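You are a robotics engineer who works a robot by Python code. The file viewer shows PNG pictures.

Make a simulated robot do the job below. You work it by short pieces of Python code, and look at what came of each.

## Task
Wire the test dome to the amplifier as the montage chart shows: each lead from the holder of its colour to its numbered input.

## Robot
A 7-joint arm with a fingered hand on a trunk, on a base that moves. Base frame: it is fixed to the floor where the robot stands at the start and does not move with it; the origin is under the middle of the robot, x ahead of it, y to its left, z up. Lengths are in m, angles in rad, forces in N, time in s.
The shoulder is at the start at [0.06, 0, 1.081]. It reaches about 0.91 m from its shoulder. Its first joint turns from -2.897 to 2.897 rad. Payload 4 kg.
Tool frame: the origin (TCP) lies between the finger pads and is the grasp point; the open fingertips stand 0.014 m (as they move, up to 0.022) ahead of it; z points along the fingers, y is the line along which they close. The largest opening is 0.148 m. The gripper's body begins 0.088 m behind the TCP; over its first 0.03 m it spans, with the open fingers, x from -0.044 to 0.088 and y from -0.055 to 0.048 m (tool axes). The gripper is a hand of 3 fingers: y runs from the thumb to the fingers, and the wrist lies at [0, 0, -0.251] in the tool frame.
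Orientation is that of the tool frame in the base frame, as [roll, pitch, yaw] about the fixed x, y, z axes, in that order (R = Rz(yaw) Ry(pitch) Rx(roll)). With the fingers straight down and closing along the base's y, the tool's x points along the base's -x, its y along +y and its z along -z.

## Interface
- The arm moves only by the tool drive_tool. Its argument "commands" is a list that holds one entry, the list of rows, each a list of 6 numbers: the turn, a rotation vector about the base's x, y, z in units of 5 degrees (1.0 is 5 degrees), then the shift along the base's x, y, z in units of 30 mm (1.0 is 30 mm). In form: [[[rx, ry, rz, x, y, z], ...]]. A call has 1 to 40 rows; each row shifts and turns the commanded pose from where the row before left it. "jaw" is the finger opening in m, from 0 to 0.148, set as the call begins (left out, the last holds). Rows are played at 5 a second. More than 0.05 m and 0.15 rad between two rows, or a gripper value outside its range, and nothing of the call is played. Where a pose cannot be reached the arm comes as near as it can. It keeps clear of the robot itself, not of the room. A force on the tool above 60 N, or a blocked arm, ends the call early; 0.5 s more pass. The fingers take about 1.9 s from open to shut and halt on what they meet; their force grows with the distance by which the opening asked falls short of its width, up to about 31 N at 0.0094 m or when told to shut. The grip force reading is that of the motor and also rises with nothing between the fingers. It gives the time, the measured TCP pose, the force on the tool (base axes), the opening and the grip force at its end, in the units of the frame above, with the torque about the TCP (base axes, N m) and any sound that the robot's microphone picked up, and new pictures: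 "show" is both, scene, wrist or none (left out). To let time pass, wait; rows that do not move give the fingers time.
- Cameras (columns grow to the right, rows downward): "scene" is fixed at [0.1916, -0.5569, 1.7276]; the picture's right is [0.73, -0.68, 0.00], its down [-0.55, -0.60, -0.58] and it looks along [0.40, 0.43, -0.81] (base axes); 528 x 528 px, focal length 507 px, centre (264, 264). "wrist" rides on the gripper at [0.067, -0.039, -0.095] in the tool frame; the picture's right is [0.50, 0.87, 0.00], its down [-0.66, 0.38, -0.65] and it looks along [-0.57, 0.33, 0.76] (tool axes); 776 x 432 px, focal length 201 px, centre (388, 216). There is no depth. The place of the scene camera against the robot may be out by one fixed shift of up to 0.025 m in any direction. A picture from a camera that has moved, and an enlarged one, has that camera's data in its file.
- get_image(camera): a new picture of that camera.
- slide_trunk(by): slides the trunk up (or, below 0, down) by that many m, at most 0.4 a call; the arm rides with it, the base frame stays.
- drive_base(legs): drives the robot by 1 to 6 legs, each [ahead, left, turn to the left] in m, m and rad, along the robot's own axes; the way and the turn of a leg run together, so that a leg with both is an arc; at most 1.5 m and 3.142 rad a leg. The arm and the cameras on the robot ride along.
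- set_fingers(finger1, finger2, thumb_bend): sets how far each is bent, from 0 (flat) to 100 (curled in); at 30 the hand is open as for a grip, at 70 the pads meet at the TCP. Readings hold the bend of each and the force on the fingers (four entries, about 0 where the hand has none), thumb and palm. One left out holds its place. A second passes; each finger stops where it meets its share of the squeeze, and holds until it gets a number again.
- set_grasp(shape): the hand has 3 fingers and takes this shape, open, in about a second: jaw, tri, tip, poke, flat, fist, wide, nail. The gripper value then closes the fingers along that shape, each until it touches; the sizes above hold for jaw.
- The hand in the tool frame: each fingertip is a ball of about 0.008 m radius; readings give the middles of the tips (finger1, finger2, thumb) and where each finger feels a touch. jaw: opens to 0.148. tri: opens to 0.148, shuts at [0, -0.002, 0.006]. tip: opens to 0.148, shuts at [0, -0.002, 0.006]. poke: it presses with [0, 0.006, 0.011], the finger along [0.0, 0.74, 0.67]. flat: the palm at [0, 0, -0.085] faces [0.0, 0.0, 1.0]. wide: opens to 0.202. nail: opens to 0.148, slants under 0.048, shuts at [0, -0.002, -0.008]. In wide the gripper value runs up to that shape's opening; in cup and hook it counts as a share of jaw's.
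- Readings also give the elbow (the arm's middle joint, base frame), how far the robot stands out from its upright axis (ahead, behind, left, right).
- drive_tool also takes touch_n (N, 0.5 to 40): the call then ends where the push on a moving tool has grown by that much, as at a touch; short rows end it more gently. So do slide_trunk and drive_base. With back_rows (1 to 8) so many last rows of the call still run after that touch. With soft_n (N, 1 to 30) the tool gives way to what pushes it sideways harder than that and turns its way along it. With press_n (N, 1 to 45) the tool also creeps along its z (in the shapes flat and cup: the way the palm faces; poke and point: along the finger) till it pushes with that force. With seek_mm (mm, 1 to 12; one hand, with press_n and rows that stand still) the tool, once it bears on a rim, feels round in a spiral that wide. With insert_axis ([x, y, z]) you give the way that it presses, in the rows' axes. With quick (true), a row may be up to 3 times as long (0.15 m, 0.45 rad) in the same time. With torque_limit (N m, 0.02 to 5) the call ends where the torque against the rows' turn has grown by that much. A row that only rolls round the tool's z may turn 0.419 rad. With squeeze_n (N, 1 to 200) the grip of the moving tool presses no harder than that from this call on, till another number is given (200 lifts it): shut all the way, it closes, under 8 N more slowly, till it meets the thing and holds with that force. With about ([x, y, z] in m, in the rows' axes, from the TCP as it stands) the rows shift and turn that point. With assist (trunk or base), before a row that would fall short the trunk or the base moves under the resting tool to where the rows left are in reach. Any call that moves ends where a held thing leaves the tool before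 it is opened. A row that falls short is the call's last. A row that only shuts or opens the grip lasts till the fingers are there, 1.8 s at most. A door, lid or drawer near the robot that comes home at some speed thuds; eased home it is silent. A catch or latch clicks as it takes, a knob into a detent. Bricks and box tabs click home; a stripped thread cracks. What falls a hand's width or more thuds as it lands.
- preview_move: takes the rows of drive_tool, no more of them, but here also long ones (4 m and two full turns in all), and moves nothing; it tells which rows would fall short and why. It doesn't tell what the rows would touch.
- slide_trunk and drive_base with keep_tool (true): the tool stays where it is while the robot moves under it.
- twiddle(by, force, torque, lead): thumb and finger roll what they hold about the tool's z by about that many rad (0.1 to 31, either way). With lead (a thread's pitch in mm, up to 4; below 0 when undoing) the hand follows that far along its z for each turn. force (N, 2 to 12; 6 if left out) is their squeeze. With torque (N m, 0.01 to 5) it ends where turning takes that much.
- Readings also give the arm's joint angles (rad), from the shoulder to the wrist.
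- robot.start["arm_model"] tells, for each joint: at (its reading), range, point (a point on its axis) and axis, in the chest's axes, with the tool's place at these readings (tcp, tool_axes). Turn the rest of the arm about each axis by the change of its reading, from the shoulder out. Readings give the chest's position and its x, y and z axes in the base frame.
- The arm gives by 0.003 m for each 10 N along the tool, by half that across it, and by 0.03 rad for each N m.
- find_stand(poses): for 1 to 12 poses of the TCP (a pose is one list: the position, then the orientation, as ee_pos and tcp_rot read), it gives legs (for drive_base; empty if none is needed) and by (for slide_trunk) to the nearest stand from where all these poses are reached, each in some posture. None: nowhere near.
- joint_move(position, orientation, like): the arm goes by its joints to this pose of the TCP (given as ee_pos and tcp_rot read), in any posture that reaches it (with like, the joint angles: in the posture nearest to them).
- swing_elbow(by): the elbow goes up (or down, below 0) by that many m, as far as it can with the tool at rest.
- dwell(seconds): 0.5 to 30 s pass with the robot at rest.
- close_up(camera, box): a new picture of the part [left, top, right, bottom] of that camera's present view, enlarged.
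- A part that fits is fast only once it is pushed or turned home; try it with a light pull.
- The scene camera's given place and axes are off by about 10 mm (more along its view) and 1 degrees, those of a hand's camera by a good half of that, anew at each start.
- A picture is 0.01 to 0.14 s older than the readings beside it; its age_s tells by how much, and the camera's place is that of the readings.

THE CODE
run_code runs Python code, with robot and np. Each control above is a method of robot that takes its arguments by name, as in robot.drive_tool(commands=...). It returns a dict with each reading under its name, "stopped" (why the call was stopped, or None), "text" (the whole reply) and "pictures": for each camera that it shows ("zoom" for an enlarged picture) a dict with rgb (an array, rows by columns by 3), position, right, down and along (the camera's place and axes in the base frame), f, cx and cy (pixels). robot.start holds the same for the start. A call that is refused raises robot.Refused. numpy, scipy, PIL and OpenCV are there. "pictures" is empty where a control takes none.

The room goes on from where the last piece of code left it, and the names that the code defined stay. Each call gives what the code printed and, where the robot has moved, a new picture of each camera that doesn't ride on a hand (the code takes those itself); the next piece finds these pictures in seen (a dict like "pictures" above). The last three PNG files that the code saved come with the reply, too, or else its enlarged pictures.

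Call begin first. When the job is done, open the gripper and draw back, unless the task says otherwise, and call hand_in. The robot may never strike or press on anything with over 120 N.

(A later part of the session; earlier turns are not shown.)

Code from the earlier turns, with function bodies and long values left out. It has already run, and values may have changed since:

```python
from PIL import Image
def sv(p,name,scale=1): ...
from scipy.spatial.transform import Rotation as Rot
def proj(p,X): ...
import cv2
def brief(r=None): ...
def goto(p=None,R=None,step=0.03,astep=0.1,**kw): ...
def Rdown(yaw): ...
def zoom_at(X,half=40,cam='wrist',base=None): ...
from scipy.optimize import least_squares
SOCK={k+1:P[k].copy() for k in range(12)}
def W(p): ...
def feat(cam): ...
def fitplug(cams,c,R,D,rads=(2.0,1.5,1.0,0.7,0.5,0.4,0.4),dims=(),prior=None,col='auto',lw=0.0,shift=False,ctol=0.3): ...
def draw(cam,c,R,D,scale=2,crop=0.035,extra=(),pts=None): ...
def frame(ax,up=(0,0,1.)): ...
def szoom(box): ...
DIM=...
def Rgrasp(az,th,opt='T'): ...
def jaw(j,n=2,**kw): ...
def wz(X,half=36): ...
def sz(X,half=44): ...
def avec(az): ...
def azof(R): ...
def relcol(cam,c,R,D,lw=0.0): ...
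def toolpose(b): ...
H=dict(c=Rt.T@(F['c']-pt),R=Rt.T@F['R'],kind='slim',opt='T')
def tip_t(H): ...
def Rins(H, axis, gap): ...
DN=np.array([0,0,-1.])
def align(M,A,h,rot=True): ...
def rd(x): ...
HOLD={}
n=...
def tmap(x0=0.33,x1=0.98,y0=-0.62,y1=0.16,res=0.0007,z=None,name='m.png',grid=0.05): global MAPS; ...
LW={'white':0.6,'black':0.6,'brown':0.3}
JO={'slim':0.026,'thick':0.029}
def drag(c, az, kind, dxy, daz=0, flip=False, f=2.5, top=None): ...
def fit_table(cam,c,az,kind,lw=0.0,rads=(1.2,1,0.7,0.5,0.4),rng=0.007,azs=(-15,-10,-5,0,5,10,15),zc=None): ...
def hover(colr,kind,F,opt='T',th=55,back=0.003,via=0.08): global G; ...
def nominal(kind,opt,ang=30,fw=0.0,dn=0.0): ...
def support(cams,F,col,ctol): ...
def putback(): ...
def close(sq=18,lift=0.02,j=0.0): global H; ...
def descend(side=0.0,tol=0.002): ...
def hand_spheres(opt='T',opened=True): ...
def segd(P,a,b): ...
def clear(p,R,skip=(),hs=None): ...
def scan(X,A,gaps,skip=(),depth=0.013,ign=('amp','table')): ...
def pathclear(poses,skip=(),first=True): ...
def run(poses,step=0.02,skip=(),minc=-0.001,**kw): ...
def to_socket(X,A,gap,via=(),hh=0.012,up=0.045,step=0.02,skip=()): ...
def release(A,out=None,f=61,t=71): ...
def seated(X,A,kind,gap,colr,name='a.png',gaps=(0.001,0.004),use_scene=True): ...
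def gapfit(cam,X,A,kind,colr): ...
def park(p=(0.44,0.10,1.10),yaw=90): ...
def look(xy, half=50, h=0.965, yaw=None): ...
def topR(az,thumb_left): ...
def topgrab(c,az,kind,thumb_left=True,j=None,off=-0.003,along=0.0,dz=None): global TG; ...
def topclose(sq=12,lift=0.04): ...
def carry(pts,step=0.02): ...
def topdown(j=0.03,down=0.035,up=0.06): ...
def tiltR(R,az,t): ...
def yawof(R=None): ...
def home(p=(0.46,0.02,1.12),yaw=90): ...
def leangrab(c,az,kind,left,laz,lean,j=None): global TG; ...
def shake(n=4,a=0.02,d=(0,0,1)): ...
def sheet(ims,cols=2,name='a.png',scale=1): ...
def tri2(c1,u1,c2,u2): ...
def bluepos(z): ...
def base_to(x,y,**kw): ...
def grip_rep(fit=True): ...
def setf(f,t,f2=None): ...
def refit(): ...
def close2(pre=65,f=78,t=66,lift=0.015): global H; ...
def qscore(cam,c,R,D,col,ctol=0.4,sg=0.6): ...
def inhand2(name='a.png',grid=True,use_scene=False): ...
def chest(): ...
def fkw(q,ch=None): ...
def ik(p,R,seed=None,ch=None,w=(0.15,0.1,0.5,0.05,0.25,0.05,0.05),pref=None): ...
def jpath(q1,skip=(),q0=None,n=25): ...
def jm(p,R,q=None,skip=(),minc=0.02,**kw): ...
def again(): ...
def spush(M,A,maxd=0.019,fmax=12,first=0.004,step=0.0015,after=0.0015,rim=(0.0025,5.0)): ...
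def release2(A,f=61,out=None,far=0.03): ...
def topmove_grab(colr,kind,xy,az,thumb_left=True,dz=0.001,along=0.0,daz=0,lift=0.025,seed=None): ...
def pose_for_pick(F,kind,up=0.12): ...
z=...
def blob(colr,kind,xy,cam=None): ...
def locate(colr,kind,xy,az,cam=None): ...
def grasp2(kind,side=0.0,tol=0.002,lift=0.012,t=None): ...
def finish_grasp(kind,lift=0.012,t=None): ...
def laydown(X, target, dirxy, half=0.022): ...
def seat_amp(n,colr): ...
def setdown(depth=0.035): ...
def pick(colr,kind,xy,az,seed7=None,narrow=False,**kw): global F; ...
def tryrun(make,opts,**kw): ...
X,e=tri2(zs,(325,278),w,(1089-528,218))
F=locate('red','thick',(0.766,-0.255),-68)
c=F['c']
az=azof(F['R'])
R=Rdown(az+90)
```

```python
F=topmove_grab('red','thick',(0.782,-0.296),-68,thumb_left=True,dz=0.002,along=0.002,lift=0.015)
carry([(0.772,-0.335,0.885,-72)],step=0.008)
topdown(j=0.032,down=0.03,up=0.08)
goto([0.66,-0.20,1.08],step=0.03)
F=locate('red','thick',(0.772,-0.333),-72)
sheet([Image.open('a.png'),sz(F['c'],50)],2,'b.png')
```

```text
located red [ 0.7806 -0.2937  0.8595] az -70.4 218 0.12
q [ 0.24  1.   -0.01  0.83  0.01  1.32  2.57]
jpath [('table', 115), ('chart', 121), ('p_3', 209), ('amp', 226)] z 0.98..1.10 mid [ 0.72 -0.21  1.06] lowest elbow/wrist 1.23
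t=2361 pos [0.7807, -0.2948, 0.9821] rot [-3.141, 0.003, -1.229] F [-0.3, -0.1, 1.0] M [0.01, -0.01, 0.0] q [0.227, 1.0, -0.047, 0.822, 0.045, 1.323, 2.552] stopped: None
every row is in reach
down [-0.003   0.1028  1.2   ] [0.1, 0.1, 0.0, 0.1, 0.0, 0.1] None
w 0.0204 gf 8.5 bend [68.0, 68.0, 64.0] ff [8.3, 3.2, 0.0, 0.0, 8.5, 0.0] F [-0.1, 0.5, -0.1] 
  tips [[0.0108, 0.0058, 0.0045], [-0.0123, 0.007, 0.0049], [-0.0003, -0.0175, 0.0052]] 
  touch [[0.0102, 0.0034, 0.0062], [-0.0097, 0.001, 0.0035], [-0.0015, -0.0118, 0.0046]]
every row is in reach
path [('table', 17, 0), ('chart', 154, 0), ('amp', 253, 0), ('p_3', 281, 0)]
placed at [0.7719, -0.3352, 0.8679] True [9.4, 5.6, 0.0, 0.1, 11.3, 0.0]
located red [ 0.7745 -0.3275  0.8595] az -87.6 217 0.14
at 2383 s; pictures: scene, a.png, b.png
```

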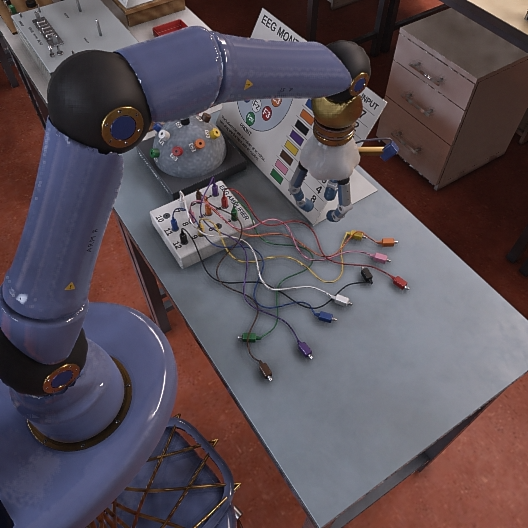

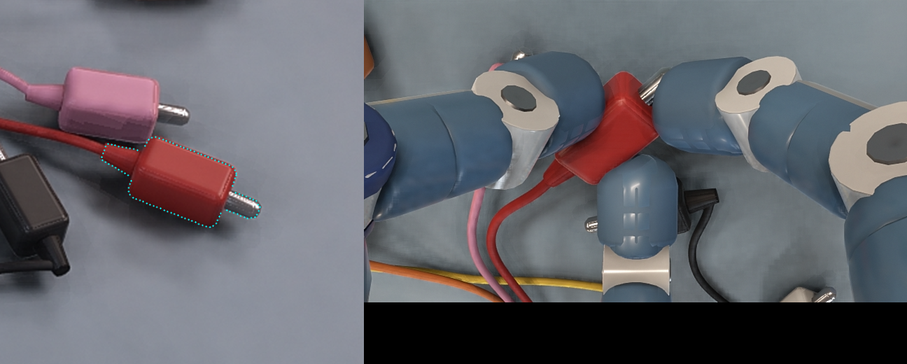

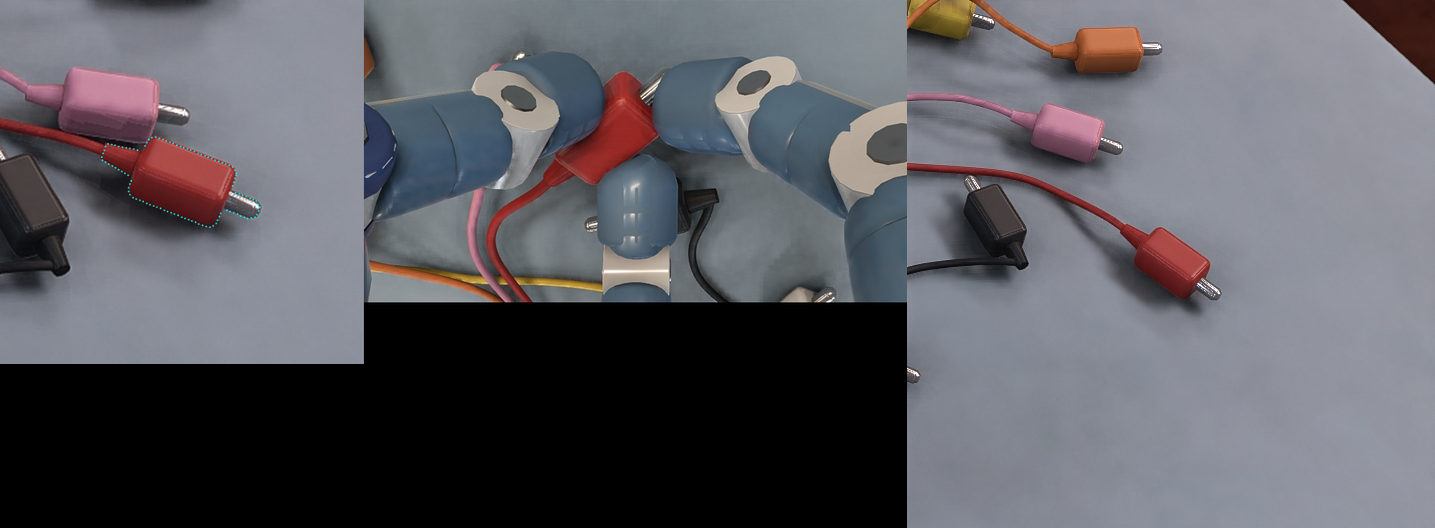

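```python
def grasp_az(colr,kind,F,az,seed=None,narrow=True,**kw):
    # tilted grasp with a given approach azimuth
    Fa=dict(F);Fa['R']=frame(avec(az));pg,Rg,p1,q1=pose_for_pick(Fa,kind,up=0.10)
    jaw(JO[kind],1);jm(p1,Rg,seed=seed);ph=p1-[0,0,0.10]
    pathclear([(ph,Rg),(pg,Rg)]);goto(ph,Rg,step=0.015)
    global G
    z,b=wz(F['c'],45);pt,Rt=toolpose(b);F2=fit_table(z,F['c'],azof(F['R']),kind,lw=LW.get(colr,0),rng=0.006,azs=(-5,0,5))
    print('wrist',F2['c'],'az %.1f'%azof(F2['R']),F2['n'],'%.2f'%F2['rms'],'diff',(F2['c']-F['c'])*1e3)
    sheet([F['im'],draw(z,F2['c'],F2['R'],F2['D'],crop=0.05)],2,'a.png',0.8)
    G=dict(colr=colr,kind=kind,opt='T',th=55,back=0.003,F=dict(F2,R=frame(avec(az))),pt=pt,Rt=Rt)
    if narrow: jaw({'slim':0.020,'thick':0.025}[kind],4)
    grasp2(kind,**kw);brief()
grasp_az('red','thick',F,-80)
def gapdir(colr,phi):
    X,n=HOLD[colr];d=DN-n*(DN@n) if colr!='black' else np.array([0,-1.,0]);d=d-n*(d@n);d/=np.linalg.norm(d)
    return Rot.from_rotvec(n*np.radians(phi)).as_matrix()@d
def scan2(colr,phis=range(-180,180,30),ch=None):
    X,n=HOLD[colr]
    for ph in phis:
        g=gapdir(colr,ph);Ri=Rins(H,-n,g);p=X-n*0.009-Ri@tip_t(H)
        o=clear(p,Ri,(colr,));o2=clear(p-Ri[:,2]*0.02,Ri,(colr,));w=sorted((min(o[k],o2[k]),k) for k in o)[:3]
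        print(ph,'gap az %.0f'%np.degrees(np.arctan2(g[1],g[0])),'tilt %.0f'%np.degrees(np.arccos(-Ri[2,2])),'wrist',np.round(p-Ri[:,2]*0.25,2),'yaw %.0f'%np.degrees(np.arctan2(Ri[1,0],Ri[0,0])),[(k,round(float(v)*1e3)) for v,k in w])
scan2('red')
```

```text
q [-0.19  0.91 -0.18  1.33 -0.97  1.08 -1.08]
jpath [('chart', 99), ('table', 118), ('p_3', 185), ('amp', 189)] z 0.99..1.08 mid [ 0.7  -0.27  1.02] lowest elbow/wrist 1.14
t=2387 pos [0.7706, -0.299, 0.993] rot [-2.183, -0.002, -2.965] F [-0.7, -0.7, -0.5] M [0.01, 0.0, 0.01] q [-0.182, 0.908, -0.161, 1.332, -0.983, 1.087, -1.079] stopped: None
path [('table', -1, 1), ('chart', 53, 1), ('p_3', 128, 0), ('amp', 129, 1)]
wrist [ 0.7768 -0.3291  0.8598] az -88.4 167 0.10 diff [ 2.3259 -1.611   0.2267]
touch dz -2.2 xy [0.2742 0.634 ] [0.5, 1.6, 0.1, 0.0, 0.0, 0.1] [0.5, -1.0, 2.7] [[0.0203, 0.0169, 0.011], [-0.0406, 0.033, -0.0367], None]
w 0.0138 gf 20.2 bend [68.0, 68.0, 68.0] ff [16.5, 16.2, 0.0, 0.0, 10.0, 0.1] F [0.0, 0.5, -0.5] 
  tips [[0.014, 0.0041, 0.0045], [-0.0123, 0.0042, 0.0046], [0.0004, -0.0064, 0.0023]] 
  touch [[0.0079, 0.0044, 0.0049], [-0.0064, 0.004, 0.0043], [0.0003, -0.0022, 0.0054]]
w 0.0137 gf 20.2 bend [68.0, 68.0, 68.0] ff [17.6, 17.3, 0.0, 0.0, 9.7, 0.0] F [0.5, 0.6, 0.2] 
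  tips [[0.0115, 0.0037, 0.0046], [-0.0123, 0.0042, 0.0046], [0.0004, -0.0064, 0.0023]] 
  touch [[0.0075, 0.0047, 0.0051], [-0.0067, 0.0047, 0.0035], [-0.0005, -0.0023, 0.0053]]
inhand [1.0236 0.8642 6.2961] [ 0.0473 -0.5739  0.8176] fw 4.7 dn 4.3 ang 35.2 support 110 rms 0.08
  t=2400 bend [68.0, 69.0, 65.0] ff [11.0, 11.0, 0.5] w 0.0049 contacts (along, below centre) mm [(-2.2, -0.4), (-3.8, 0.9), (4.2, -5.6)]
t=2400 pos [0.7762, -0.3252, 0.8804] rot [-2.185, -0.001, -2.968] F [0.2, -1.1, 0.6] M [0.01, -0.02, 0.01] q [-0.15, 1.148, -0.195, 1.248, -1.021, 0.965, -0.948] stopped: None
-180 gap az 35 tilt 83 wrist [0.4  0.06 0.99] yaw 122 [('p_7', 15), ('p_11', 18), ('dome', 20)]
-150 gap az 76 tilt 81 wrist [0.46 0.01 1.  ] yaw 143 [('p_7', -9), ('amp', -7), ('p_11', 4)]
-120 gap az 104 tilt 73 wrist [ 0.52 -0.02  1.04] yaw 171 [('p_8', -7), ('p_11', -6), ('p_7', -5)]
-90 gap az 125 tilt 60 wrist [ 0.57 -0.02  1.09] yaw -148 [('p_5', -14), ('p_4', 13), ('p_2', 16)]
-60 gap az 147 tilt 44 wrist [0.6  0.02 1.15] yaw -104 [('dome', 20), ('h_orange', 24), ('p_2', 30)]
-30 gap az 175 tilt 27 wrist [0.61 0.08 1.19] yaw -75 [('dome', 20), ('h_orange', 31), ('h_white', 34)]
0 gap az -145 tilt 13 wrist [0.58 0.15 1.21] yaw -54 [('dome', 20), ('h_white', 37), ('h_orange', 38)]
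30 gap az -104 tilt 20 wrist [0.53 0.21 1.2 ] yaw -33 [('dome', 20), ('h_white', 27), ('h_orange', 33)]
60 gap az -76 tilt 37 wrist [0.47 0.24 1.16] yaw -6 [('dome', 20), ('h_white', 24), ('h_orange', 31)]
90 gap az -55 tilt 54 wrist [0.41 0.23 1.11] yaw 33 [('dome', 20), ('h_white', 32), ('h_orange', 35)]
120 gap az -33 tilt 68 wrist [0.38 0.19 1.05] yaw 72 [('dome', 20), ('h_white', 37), ('h_green', 38)]
150 gap az -5 tilt 79 wrist [0.38 0.13 1.01] yaw 101 [('dome', 20), ('h_white', 32), ('h_orange', 35)]
at 2400 s; pictures: scene, a.png, b.png
```

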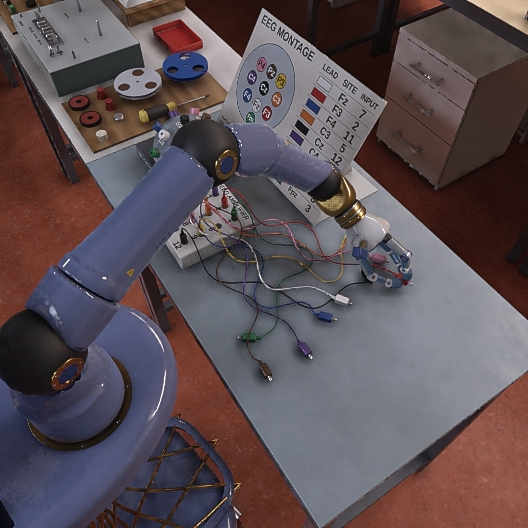

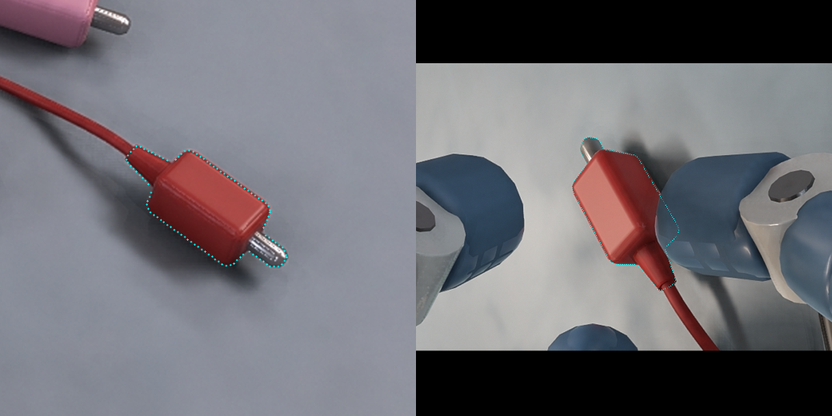

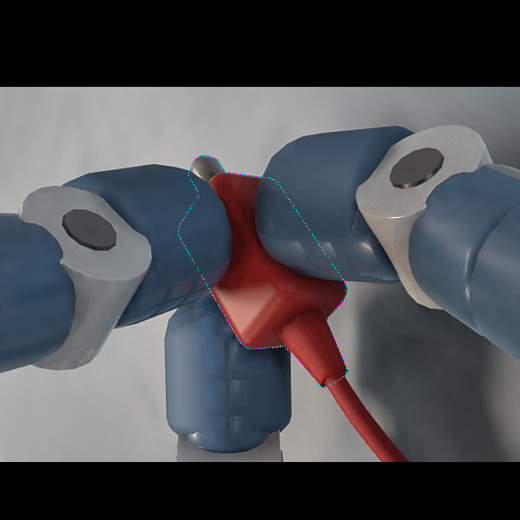

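```python
def holder_pose(colr,phi,h):
    X,n=HOLD[colr];Ri=Rins(H,-n,gapdir(colr,phi));return X+n*h-Ri@tip_t(H),Ri
p2,Ri=holder_pose('red',50,0.018);p1,_=holder_pose('red',50,0.06)
poses=[(np.array((0.74,-0.29,1.0)),Rgrasp(-90,48)),(np.array((0.62,-0.16,1.18)),Rgrasp(-140,36)),(np.array((0.59,-0.12,1.2)),Rgrasp(150,36)),(np.array((0.68,-0.08,1.13)),Rgrasp(110,22)),(np.array((0.68,0.06,1.09)),Rgrasp(95,5)),(p1+[0,0,0.02],Ri)]
run(poses,step=0.02);brief()
run([(p1,Ri),(p2,Ri)],step=0.01,skip=('red',));grip_rep(False)
X,n=HOLD['red'];z,b=wz(X+n*0.015,60)
sheet([z,sz(X+n*0.015,44)],2,'a.png')
```

```text
would fall short: row 3, 4, 5 (row 3: joint 6 at its end (1 is at the shoulder); short by 0.053 m and 1.204 rad; another posture of the arm reaches the last pose; with assist the robot looks for a place from which the rows are in reach)
Traceback (most recent call last):
  File "code219", line 5, in <module>
    run(poses,step=0.02);brief()
    ~~~^^^^^^^^^^^^^^^^^
  File "code69", line 13, in run
    if not txt.startswith('every'): raise Exception('reach')
                                    ^^^^^^^^^^^^^^^^^^^^^^^^
Exception: reach
at 2400 s; pictures: scene
```

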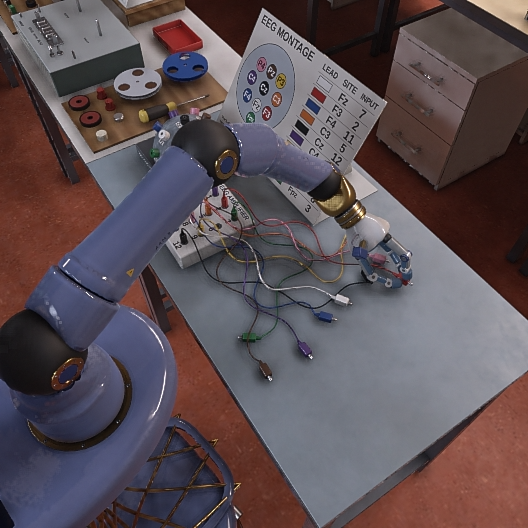

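```python
o=tryrun(lambda t,z_:[(np.array((0.74,-0.29,1.0)),Rgrasp(-90,45)),(np.array((0.62,-0.18,z_)),Rgrasp(-135,t)),(np.array((0.57,-0.13,z_)),Rgrasp(180,t)),(np.array((0.60,-0.11,z_)),Rgrasp(135,t)),(np.array((0.68,-0.07,1.11)),Rgrasp(105,12)),(np.array((0.68,0.06,1.09)),Rgrasp(95,5)),(p1+[0,0,0.02],Ri)],[(22,1.14),(15,1.13),(8,1.12)],step=0.02);brief()
run([(p1,Ri),(p2,Ri)],step=0.01,skip=('red',));grip_rep(False)
X,n=HOLD['red'];z,b=wz(X+n*0.015,60)
sheet([z,sz(X+n*0.015,44)],2,'a.png')
```

```text
option (22, 1.14)
every row is in reach
path [('table', 19, 0), ('chart', 62, 0), ('h_red', 84, 6), ('p_7', 88, 6)]
t=2416 pos [0.5736, 0.1704, 1.0309] rot [-3.135, -0.551, -0.281] F [0.0, -0.1, 0.3] M [0.02, -0.01, -0.02] q [-1.504, 0.56, -0.792, 1.808, -0.171, 0.675, 2.829] stopped: None
every row is in reach
path [('dome', 47, 1), ('h_white', 50, 1), ('h_orange', 54, 1), ('h_green', 71, 1)]
  t=2418 bend [68.0, 69.0, 65.0] ff [10.9, 11.0, 0.2] w 0.0044 contacts (along, below centre) mm [(-1.9, -0.2), (-3.2, 0.6), None]
at 2418 s; pictures: scene, a.png
```

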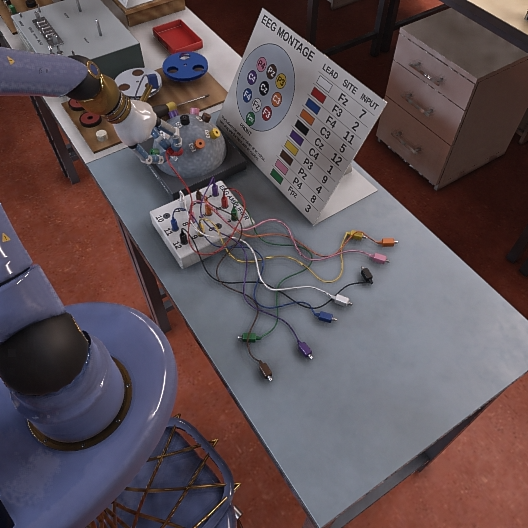

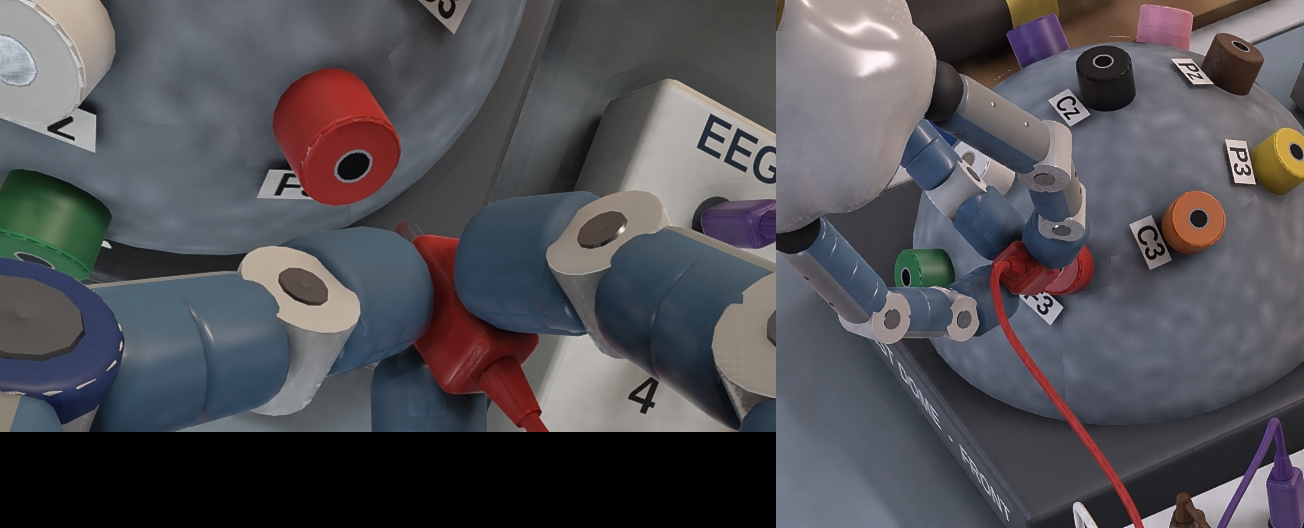

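```python
HD=dict(R=0.0095,ro=0.0036,rh=0.0029,L=0.011)
def hpts(cam,X,n,D):
    # model points: (kind, angle, depth); kind 0 outline, 1 ring outer edge, 2 hole edge
    B=frame(n,up=(0.3,1,0.1));v=cam['position']-X;v/=np.linalg.norm(v);out=[]
    a0=np.arctan2(v@B[:,2],v@B[:,1])
    for a in np.linspace(np.pi/2+0.15,1.5*np.pi-0.15,30): out.append((0,a0+a,0.0))
    if v@n<0.95:
        for s in (1,-1):
            for d in np.linspace(0.0015,D['L']-0.002,8): out.append((0,a0+s*np.pi/2,d))
    if v@n>0.25:
        for a in np.linspace(0,2*np.pi,28,endpoint=False): out+=[(1,a,0.0),(2,a,0.0)]
    return np.array(out)
def hxyz(P,X,n,D,dr=0):
    B=frame(n,up=(0.3,1,0.1));r=np.array([D['R'],D['ro'],D['rh']])[P[:,0].astype(int)]+dr
    return X-np.outer(P[:,2],n)+r[:,None]*(np.outer(np.cos(P[:,1]),B[:,1])+np.outer(np.sin(P[:,1]),B[:,2]))
def hmatch(cam,P,X,n,D,rmm,occl=None):
    ppm=cam['f']/((X-cam['position'])@cam['along'])*1e-3
    uv=proj(cam,hxyz(P,X,n,D));Pt=P.copy();side=P[:,2]>0;Pt[~side,1]+=0.01;Pt[side,2]+=0.0005
    t=proj(cam,hxyz(Pt,X,n,D))-uv;t/=np.linalg.norm(t,axis=1)[:,None];nr=np.c_[t[:,1],-t[:,0]]
    nr*=np.sign(((proj(cam,hxyz(P,X,n,D,0.0005))-uv)*nr).sum(1))[:,None]
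    rad=max(1.5,rmm*ppm);ts=np.arange(-rad-1.5,rad+1.51,0.25);feat(cam)
    U=(uv[:,0:1]+nr[:,0:1]*ts-0.5).astype(np.float32);V=(uv[:,1:2]+nr[:,1:2]*ts-0.5).astype(np.float32)
    pg=cv2.remap(cam['_g'],U,V,cv2.INTER_LINEAR,borderMode=cv2.BORDER_REPLICATE);d=np.zeros(pg.shape);d[:,3:-3]=pg[:,6:]-pg[:,:-6]
    g=np.linalg.norm(d,axis=2);lum=d.mean(2)*1.7
    g=np.where(P[:,0:1]==2,np.maximum(lum,0),g);g=np.where((P[:,0:1]==1)&(lum>0.9*g)&(not D.get('white')),0,g)
    s=g*np.exp(-0.5*(ts/rad)**2);s[:,np.abs(ts)>rad]=0;j=s.argmax(1);w=np.clip((g[np.arange(len(P)),j]-0.04)/0.12,0,1)
    if occl is not None: w=w*(occl[np.clip(uv[:,1].astype(int),0,occl.shape[0]-1),np.clip(uv[:,0].astype(int),0,occl.shape[1]-1)]==0)
    return uv,nr,ts[j],w,ppm
def hfit(cam,X,n,D=None,free=(),sx=0.003,sd=0.002,sn=0.02,rng=0.004,occl=None,kinds=(0,1,2)):
    D=dict(D or HD);X0=np.array(X,float);n0=np.array(n,float);d=X0-cam['position'];d/=np.linalg.norm(d);E=frame(d,up=cam['right'])
    P=hpts(cam,X0,n0,D);P=P[np.isin(P[:,0],kinds)];X=X0.copy();n=n0.copy()
    if rng:
        def sc(Y):
            uv,nr,o,w,ppm=hmatch(cam,P,Y,n,D,0.35,occl);return (w*np.exp(-0.5*(o/ppm/0.3)**2)).sum()
        X=max((X0+E[:,1]*i+E[:,2]*j for i in np.arange(-rng,rng+1e-9,0.0005) for j in np.arange(-rng,rng+1e-9,0.0005)),key=sc)
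    for rmm in (0.5,0.35,0.3,0.25):
        uv,nr,o,w,ppm=hmatch(cam,P,X,n,D,rmm,occl);tg=uv+nr*o[:,None];Bn=frame(n0,up=(0.3,1,0.1))
        def un(x):
            D2=dict(D)
            for k,nm in enumerate(free):D2[nm]=x[5+k]*1e-3
            n2=n0+Bn[:,1:]@x[3:5]*0.01;return X0+E@x[:3]*1e-3,n2/np.linalg.norm(n2),D2
        def f(x):
            X2,n2,D2=un(x);r=((proj(cam,hxyz(P,X2,n2,D2))-tg)*nr).sum(1)/ppm
            return np.r_[np.sign(r)*np.sqrt(w*np.log1p((r/0.12)**2))*0.12/0.3,x[0]*1e-3/sd,x[1:3]*1e-3/sx,x[3:5]*0.01/sn]
        s=least_squares(f,np.r_[E.T@(X-X0)*1e3,0,0,[D[k]*1e3 for k in free]]);X,n,D=un(s.x)
    r=s.fun[:len(P)];return dict(X=X,n=n,D=D,P=P,w=w,tg=tg,sup=float((w*np.exp(-0.5*(o/ppm/0.2)**2)).sum()),d=s.x[:3])
def hdraw(cam,Hf,scale=2,crop=0.02):
    im=cv2.resize(np.asarray(cam['rgb']).astype(np.uint8),None,fx=scale,fy=scale,interpolation=cv2.INTER_CUBIC)
    for (u,v),w in zip(proj(cam,hxyz(Hf['P'],Hf['X'],Hf['n'],Hf['D']))*scale,Hf['w']): cv2.circle(im,(int(u),int(v)),1,(0,255,255) if w>0.3 else (255,0,255),-1)
    u,v=proj(cam,Hf['X'])*scale;h=crop*cam['f']/((Hf['X']-cam['position'])@cam['along'])*scale
    return cv2.warpAffine(im,np.float32([[200/h,0,200-u*200/h],[0,200/h,200-v*200/h]]),(400,400),flags=cv2.INTER_AREA)
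ims=[]
for k in ('orange','yellow','black'):
    X,n=HOLD[k];cs=sz(X,44);Hf=hfit(cs,X,n,free=('R','ro','rh'),sd=0.0005,rng=0.003);print(k,Hf['d'],{a:round(b*1e3,2) for a,b in Hf['D'].items()},Hf['sup'],Hf['n']-n);ims.append(hdraw(cs,Hf))
X,n=HOLD['red'];Hf=hfit(z,X,n,free=('R','ro','rh'),sd=0.0005);print(Hf['d'],{a:round(b*1e3,2) for a,b in Hf['D'].items()},Hf['sup'],Hf['n']-n);ims.append(hdraw(z,Hf))
sheet(ims,4,'a.png')
```

```text
orange [-0.     -0.0825  0.4591] {'R': np.float64(10.25), 'ro': np.float64(3.59), 'rh': np.float64(3.17), 'L': 11.0} 98.65934482644221 [-0.0009 -0.0001 -0.0002]
yellow [-0.      0.6205  0.2655] {'R': np.float64(9.86), 'ro': np.float64(3.62), 'rh': np.float64(3.18), 'L': 11.0} 87.41240515777555 [ 0.0157  0.005  -0.0052]
black [-0.     -0.4111  0.5265] {'R': np.float64(9.95), 'ro': np.float64(4.1), 'rh': np.float64(3.04), 'L': 11.0} 81.98704477972122 [ 0.0132  0.0214 -0.0002]
[-0.0001 -0.4776 -0.2179] {'R': np.float64(9.86), 'ro': np.float64(3.95), 'rh': np.float64(3.25), 'L': 11.0} 90.8776389824759 [-0.0099 -0.0119 -0.0171]
at 2418 s; pictures: a.png
```

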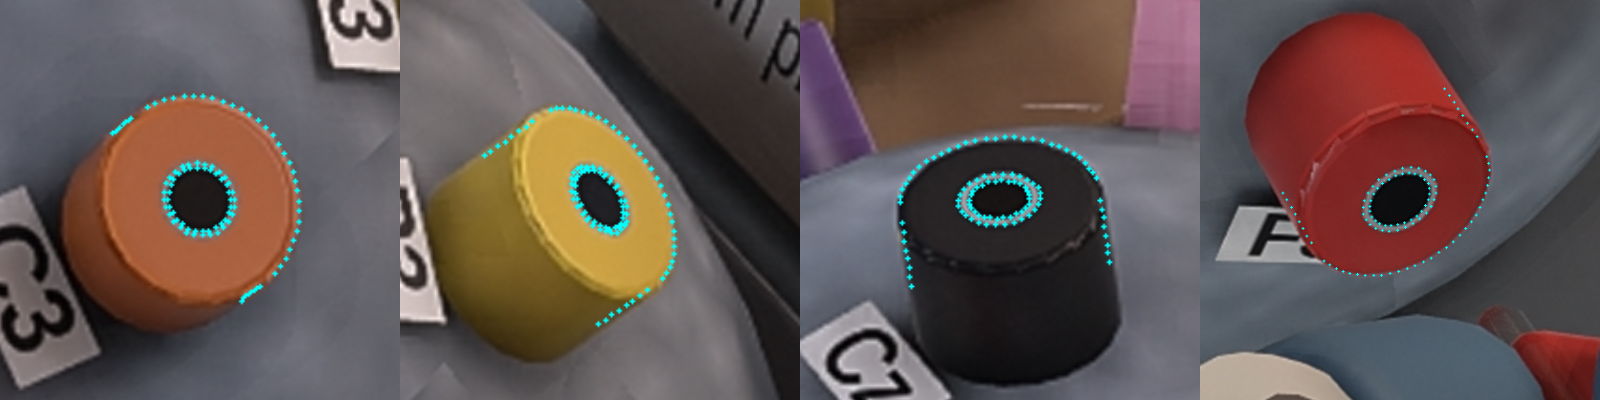

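```python
def hxyz(P,X,n,D,dr=0):
    B=frame(n,up=(0.3,1,0.1));r=np.where(P[:,2]>0,D['Rs'],np.array([D['R'],D['ro'],D['rh']])[P[:,0].astype(int)])+dr
    return X-np.outer(P[:,2],n)+r[:,None]*(np.outer(np.cos(P[:,1]),B[:,1])+np.outer(np.sin(P[:,1]),B[:,2]))
HD=dict(R=0.0099,Rs=0.0107,ro=0.004,rh=0.00315,L=0.015)
ims=[]
for k in ('orange','yellow','black'):
    X,n=HOLD[k];cs=sz(X,44);Hf=hfit(cs,X,n,free=('R','Rs','ro','rh'),sd=0.0005,rng=0.003);print(k,Hf['d'],{a:round(float(b)*1e3,2) for a,b in Hf['D'].items()},Hf['sup'],Hf['n']-n);ims.append(hdraw(cs,Hf))
X,n=HOLD['red'];Hf=hfit(z,X,n,free=('R','Rs','ro','rh'),sd=0.0005);print(Hf['d'],{a:round(float(b)*1e3,2) for a,b in Hf['D'].items()},Hf['sup'],Hf['n']-n);ims.append(hdraw(z,Hf))
sheet(ims,4,'a.png')
inhand2(name='b.png',grid=False,use_scene=True)
```

```text
orange [-0.     -0.0891  0.4597] {'R': 10.27, 'Rs': 10.3, 'ro': 3.59, 'rh': 3.18, 'L': 15.0} 99.61415543798404 [-0.0003 -0.0001 -0.0002]
yellow [-0.      0.6116  0.3149] {'R': 9.66, 'Rs': 10.41, 'ro': 3.63, 'rh': 3.17, 'L': 15.0} 94.93714916952109 [0.0064 0.0056 0.001 ]
black [-0.     -0.3528  0.5325] {'R': 9.43, 'Rs': 10.25, 'ro': 4.1, 'rh': 3.01, 'L': 15.0} 92.45807190808851 [ 0.0033  0.0095 -0.    ]
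[-0.0001 -0.4955 -0.2043] {'R': 9.72, 'Rs': 10.58, 'ro': 3.96, 'rh': 3.25, 'L': 15.0} 98.04512200897112 [-0.0084 -0.0072 -0.0125]
inhand [1.3    0.6986 6.0908] [-0.0058 -0.5533  0.8329] fw 4.7 dn 3.9 ang 33.6 support 161 rms 0.10
  t=2418 bend [68.0, 69.0, 65.0] ff [10.9, 11.0, 0.2] w 0.0044 contacts (along, below centre) mm [(-2.2, -0.2), (-2.7, 1.2), None]
at 2418 s; pictures: a.png, b.png
```

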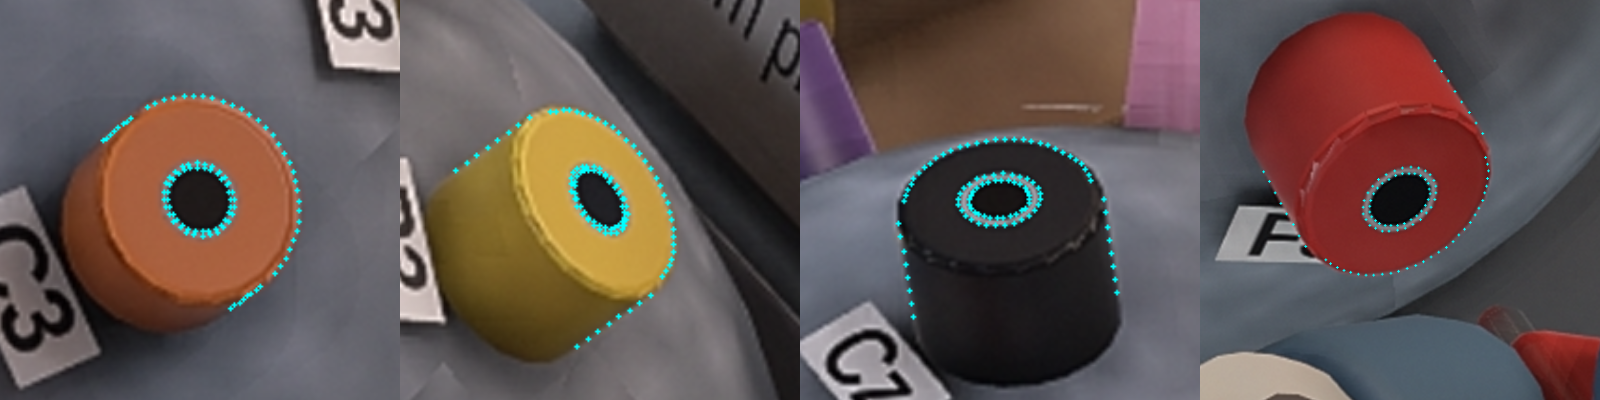

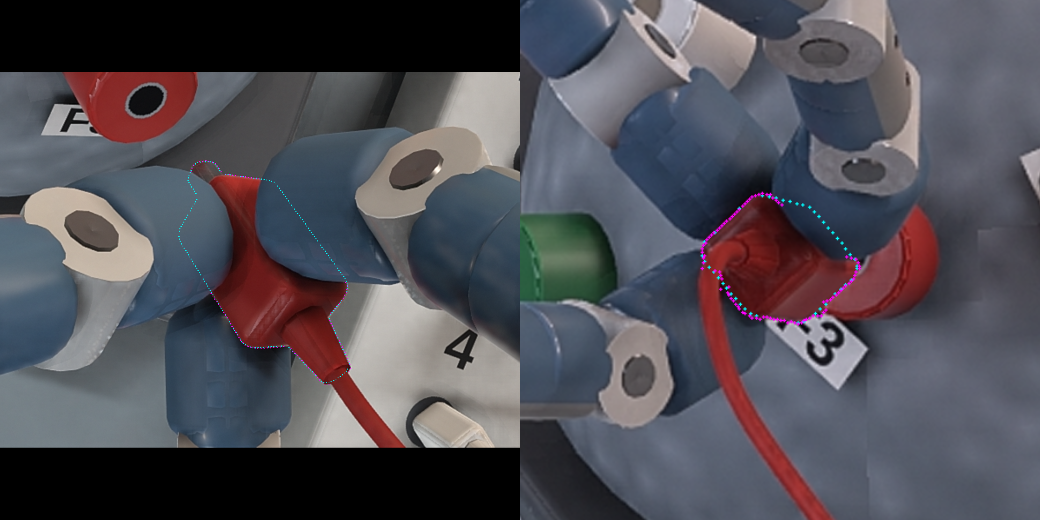

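```python
HD.update(R=0.0097,Rs=0.0104,ro=0.0039,rh=0.00315)
run([(p1,Ri),(p1+[-0.05,-0.07,0.0],Ri)],step=0.012,skip=('red',))
HOLD0=dict(HOLD);ims=[];HF={}
for k,(X,n) in HOLD0.items():
    cs=sz(X,44);Hf=hfit(cs,X,n,D=dict(HD,white=(k=='white'),L=0.015 if k not in('purple','pink','blue') else 0.012),sd=0.0003,sn=0.01,rng=0.002);HF[k]=Hf
    print(k,Hf['d'],round(Hf['sup']),len(Hf['P']),Hf['n']-n);ims.append(hdraw(cs,Hf))
sheet(ims,5,'a.png',0.85)
```

```text
every row is in reach
path [('dome', 51, 0), ('p_11', 53, 1), ('h_white', 55, 0), ('h_orange', 58, 0)]
green [0.003  2.0981 2.3087] 19 102 [ 0.0001  0.0012 -0.0003]
red [-0.0135 -0.1513  0.395 ] 68 86 [ 0.0018 -0.0026 -0.0001]
white [-0.0068 -0.4462  0.6647] 77 102 [-0.0003  0.0014 -0.0004]
blue [-0.0008 -0.33    0.7472] 44 46 [-0.0016 -0.0004 -0.0006]
orange [-0.005   0.1093  0.691 ] 68 102 [-0.0028 -0.0007 -0.0011]
black [ 0.0101 -0.4826  0.5551] 83 102 [ 0.0027  0.0063 -0.    ]
purple [-0.0067 -0.2645 -0.0618] 35 46 [-0.0023 -0.0018  0.0019]
yellow [0.0047 0.5952 0.3155] 86 102 [ 0.0058  0.0033 -0.0006]
brown [ 0.0096  0.8146 -0.1541] 76 102 [ 0.0019  0.0068 -0.0004]
pink [-0.0056  0.3881  0.7554] 27 46 [-0.0007 -0.0013  0.0013]
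at 2421 s; pictures: scene, a.png
```

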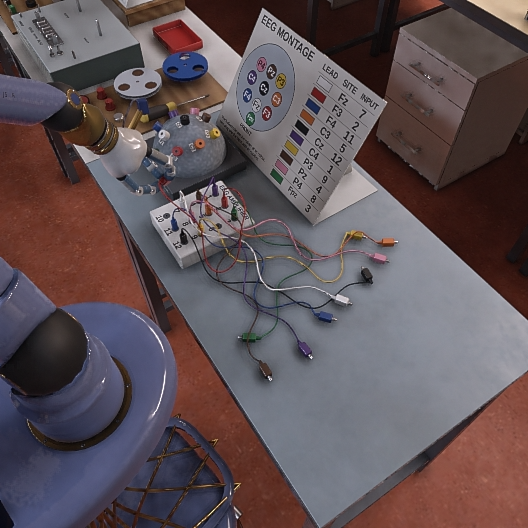

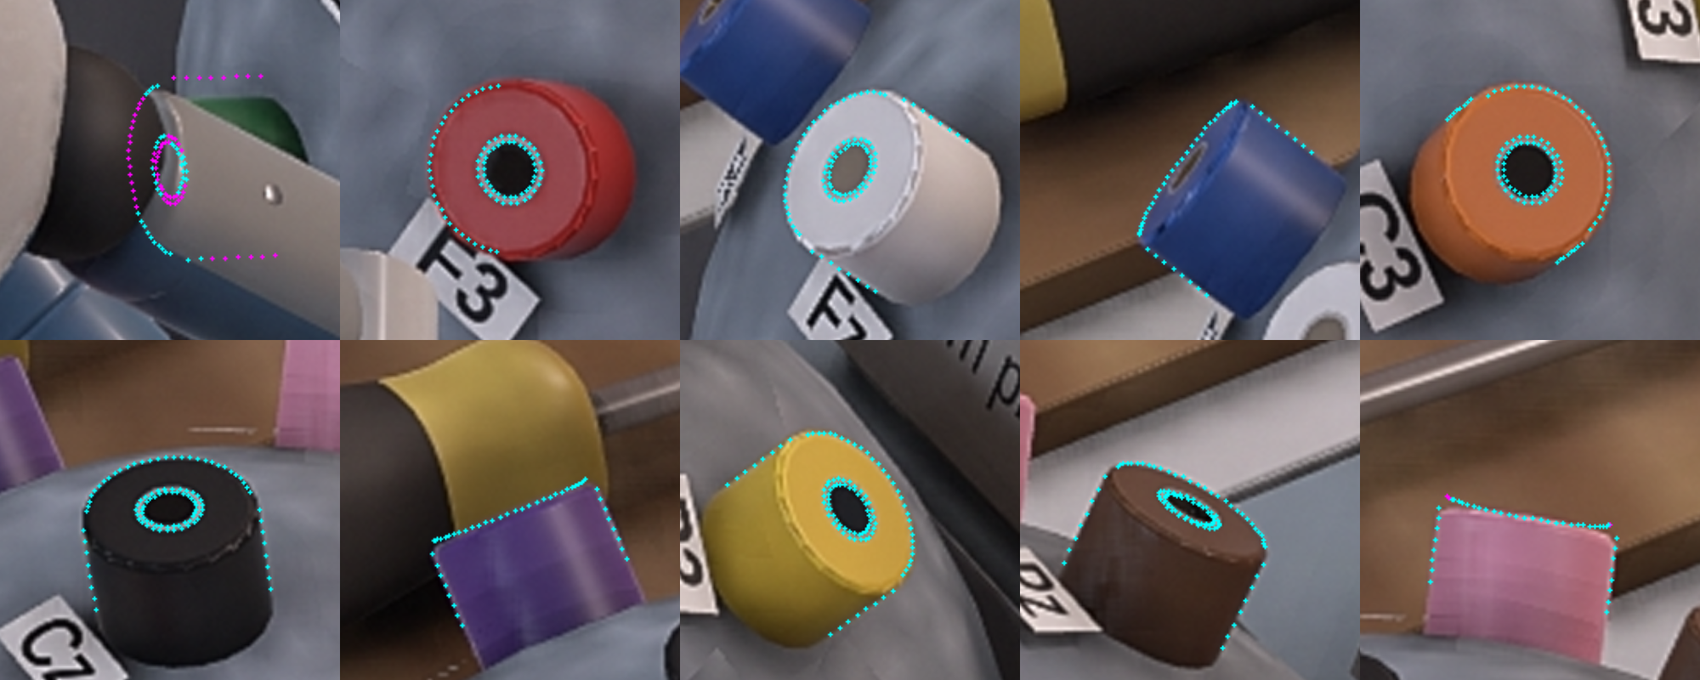

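```python
import inspect
s=robot.get_image(camera='scene')['pictures']['scene'];w=robot.get_image(camera='wrist')['pictures']['wrist']
sheet([s,w],2,'a.png',1.3)
```

```text
(cams, c, R, D, rads=(2.0, 1.5, 1.0, 0.7, 0.5, 0.4, 0.4), dims=(), prior=None, col='auto', lw=0.0, shift=False, ctol=0.3)
at 2421 s; pictures: a.png
```

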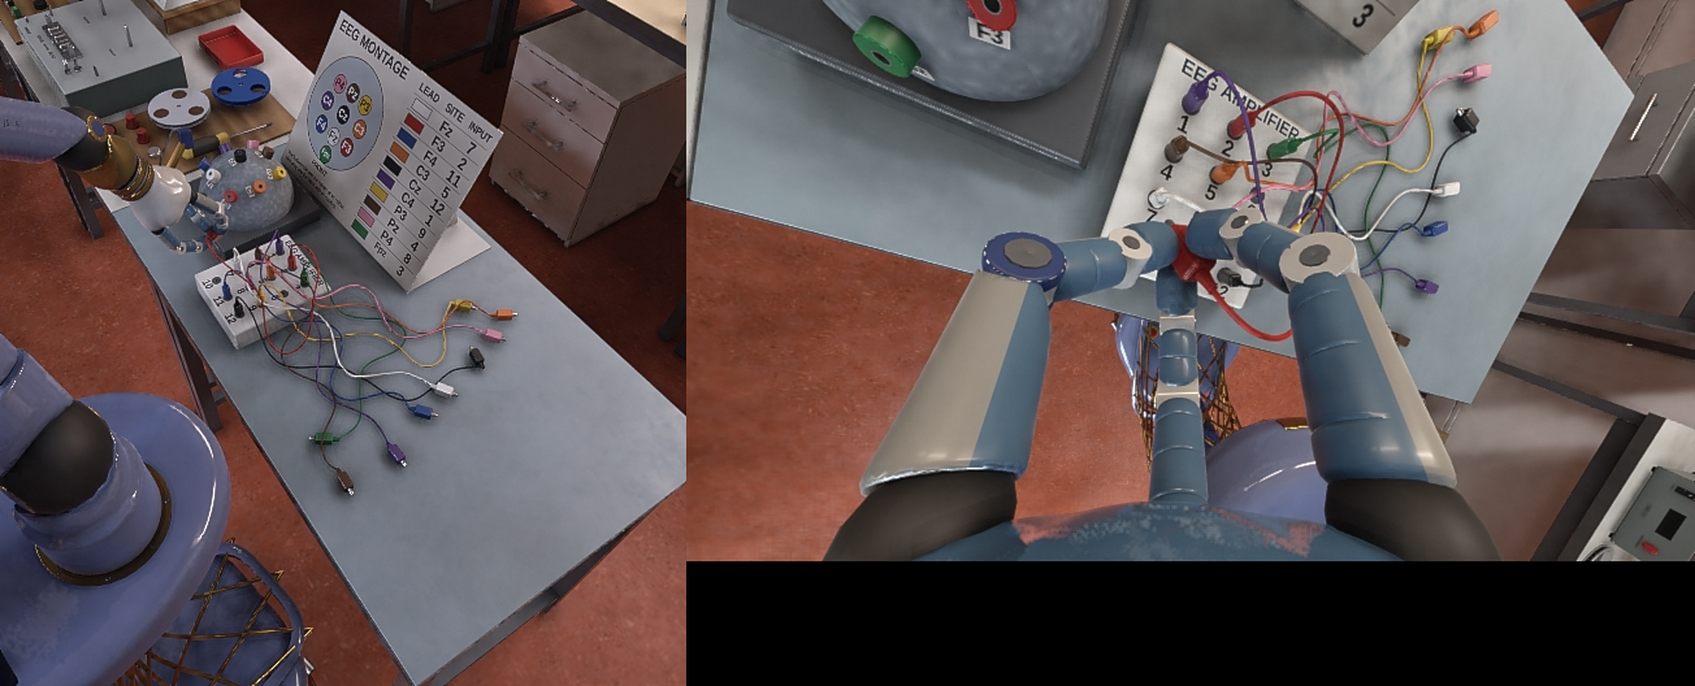

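```python
for k in HF:
    if k!='green': HOLD[k]=(HF[k]['X'].copy(),HF[k]['n'].copy())
p2,Ri=holder_pose('red',50,0.018);p1,_=holder_pose('red',50,0.06)
run([(p1,Ri),(p2,Ri)],step=0.01,skip=('red',));brief();grip_rep(False)
def dmeasure(colr,use_scene=True,ctol=0.45,show=True,rads=(1.5,1,0.7,0.5,0.4,0.4),rng=0.004,sshift=0.0003):
    X,n=HOLD[colr];A=-n;D=DIM['thick'];b=robot.get_image(camera='wrist')['pictures']['wrist'];pt,Rt=toolpose(b)
    cc=pt+Rt@H['c'];R_=Rt@H['R'];z=W(zoom_at((cc+X)/2,62,base=W(b)))
    HDk=dict(HD,white=True) if colr=='white' else HD
    Hf=hfit(z,X,n,HDk,sd=0.0003,sn=0.003,rng=rng);sh=Hf['X']-X
    him=hdraw(z,Hf)
    z1=dict(z);z1['position']=z['position']-sh;cs=[z1]
    if use_scene: cs.append(sz((cc+X)/2,44))
    pt=pt-sh;cc=cc-sh;col=H.get('col');col=relcol(z1,cc,R_,D,LW.get(colr,0)) if col is None else col
    F=fitplug(cs,cc,R_,D,col=col,shift=sshift if use_scene else False,rads=rads,ctol=ctol,prior=(0.002,0.15))
    tip=F['c']+F['R'][:,0]*(D['L']/2+D['pl']);e=tip-X;h=-(e@A);lat=e+h*A
    M=dict(F=F,tip=tip,h=h,lat=lat,ax=F['R'][:,0],pt=pt,Rt=Rt,c=Rt.T@(F['c']-pt),R=Rt.T@F['R'],cs=cs,sh=sh,Hf=Hf)
    print('holder shift',np.round(sh*1e3,1),'sup %.0f'%Hf['sup'],'\n h %.1f'%(h*1e3),'lat',lat*1e3,'tilt %.1f'%np.degrees(np.arccos(min(1,M['ax']@A))),'inhand',M['c']*1e3,M['R'][:,0],'n',[len(d[1]) for d in F['data']],'rms %.2f'%F['rms'])
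    if show:
        ims=[draw(cm,F['c']+F['sh'][i],F['R'],D,pts=F['data'][i][2],extra=[X],crop=0.045) for i,cm in enumerate(cs)]
        sheet(ims+[him],3,'a.png')
    return M
M=dmeasure('red',rads=(2.5,1.5,1,0.7,0.5,0.4))
```

```text
every row is in reach
path [('dome', 46, 1), ('h_white', 51, 1), ('h_orange', 55, 1), ('p_11', 57, 0)]
t=2425 pos [0.5987, 0.1875, 0.9827] rot [-3.107, -0.613, -0.276] F [-0.1, -0.1, 0.8] M [0.03, -0.01, -0.01] q [-1.574, 0.794, -0.941, 1.785, 0.129, 0.522, 2.649] stopped: None
  t=2425 bend [68.0, 69.0, 65.0] ff [10.9, 11.0, 0.3] w 0.0044 contacts (along, below centre) mm [(-2.7, 0.7), (-3.0, 0.2), None]
holder shift [-0.7  0.2 -0.1] sup 96 
 h 18.5 lat [0.7457 1.416  1.5944] tilt 8.7 inhand [0.328  0.5736 7.1689] [ 0.0583 -0.6624  0.7469] n [114, 60] rms 0.12
at 2425 s; pictures: scene, a.png
```

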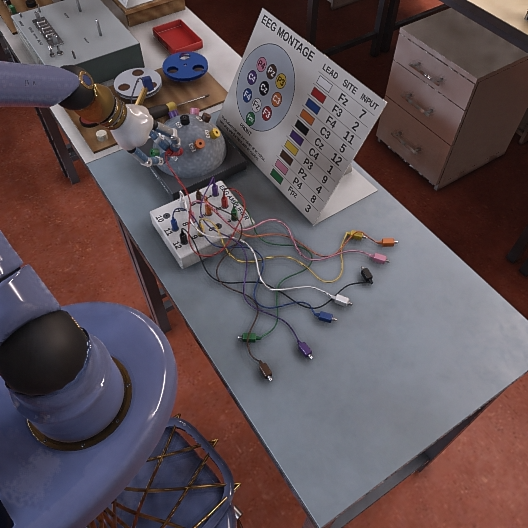

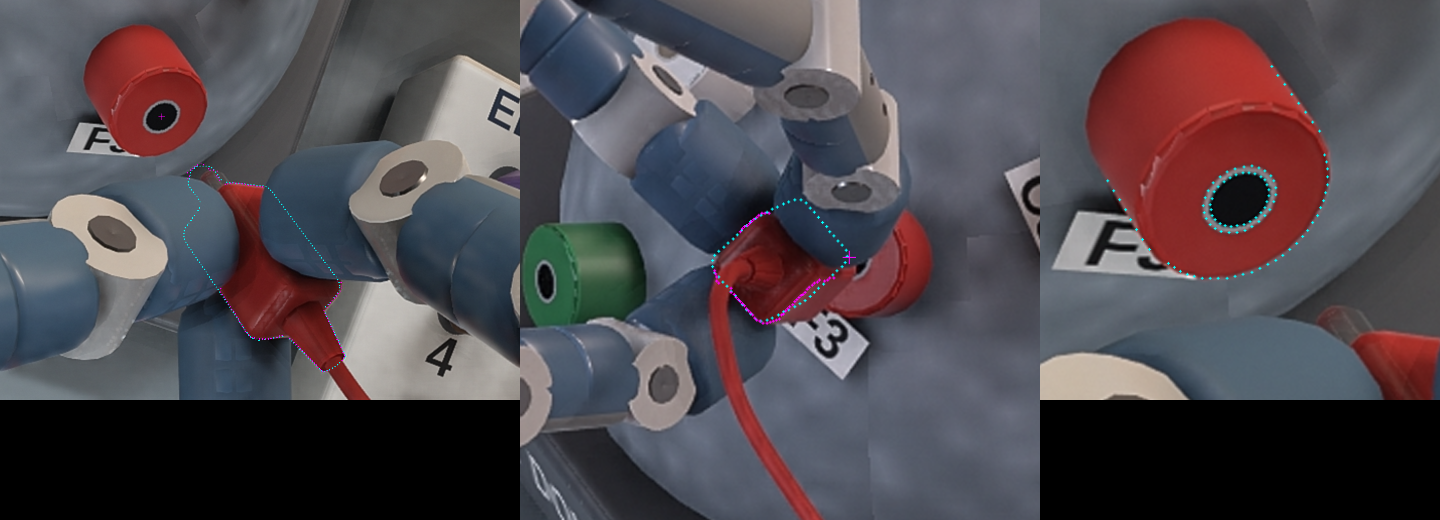

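```python
H.update(c=M['c'],R=M['R']);X,n=HOLD['red'];A=-n
M=dmeasure('red',show=False);H.update(c=M['c'],R=M['R'])
align(M,A,0.008);brief()
M=dmeasure('red');H.update(c=M['c'],R=M['R'])
```

```text
holder shift [-0.6  0.2 -0.1] sup 96 
 h 18.5 lat [1.0806 1.2249 1.7733] tilt 9.1 inhand [0.4374 0.667  7.283 ] [ 0.0723 -0.6628  0.7453] n [111, 59] rms 0.12
t=2426 pos [0.6027, 0.1924, 0.9776] rot [3.016, -0.545, -0.229] F [0.8, 0.1, -0.6] M [0.01, -0.04, 0.01] q [-1.475, 0.869, -0.887, 1.587, 0.134, 0.768, 2.613] stopped: None
holder shift [-0.3  0.1  0. ] sup 95 
 h 9.9 lat [-1.1104 -3.6669 -3.3864] tilt 7.4 inhand [-0.0967  1.7142  8.5859] [ 0.0178 -0.5699  0.8215] n [108, 95] rms 0.13
at 2426 s; pictures: scene, a.png
```

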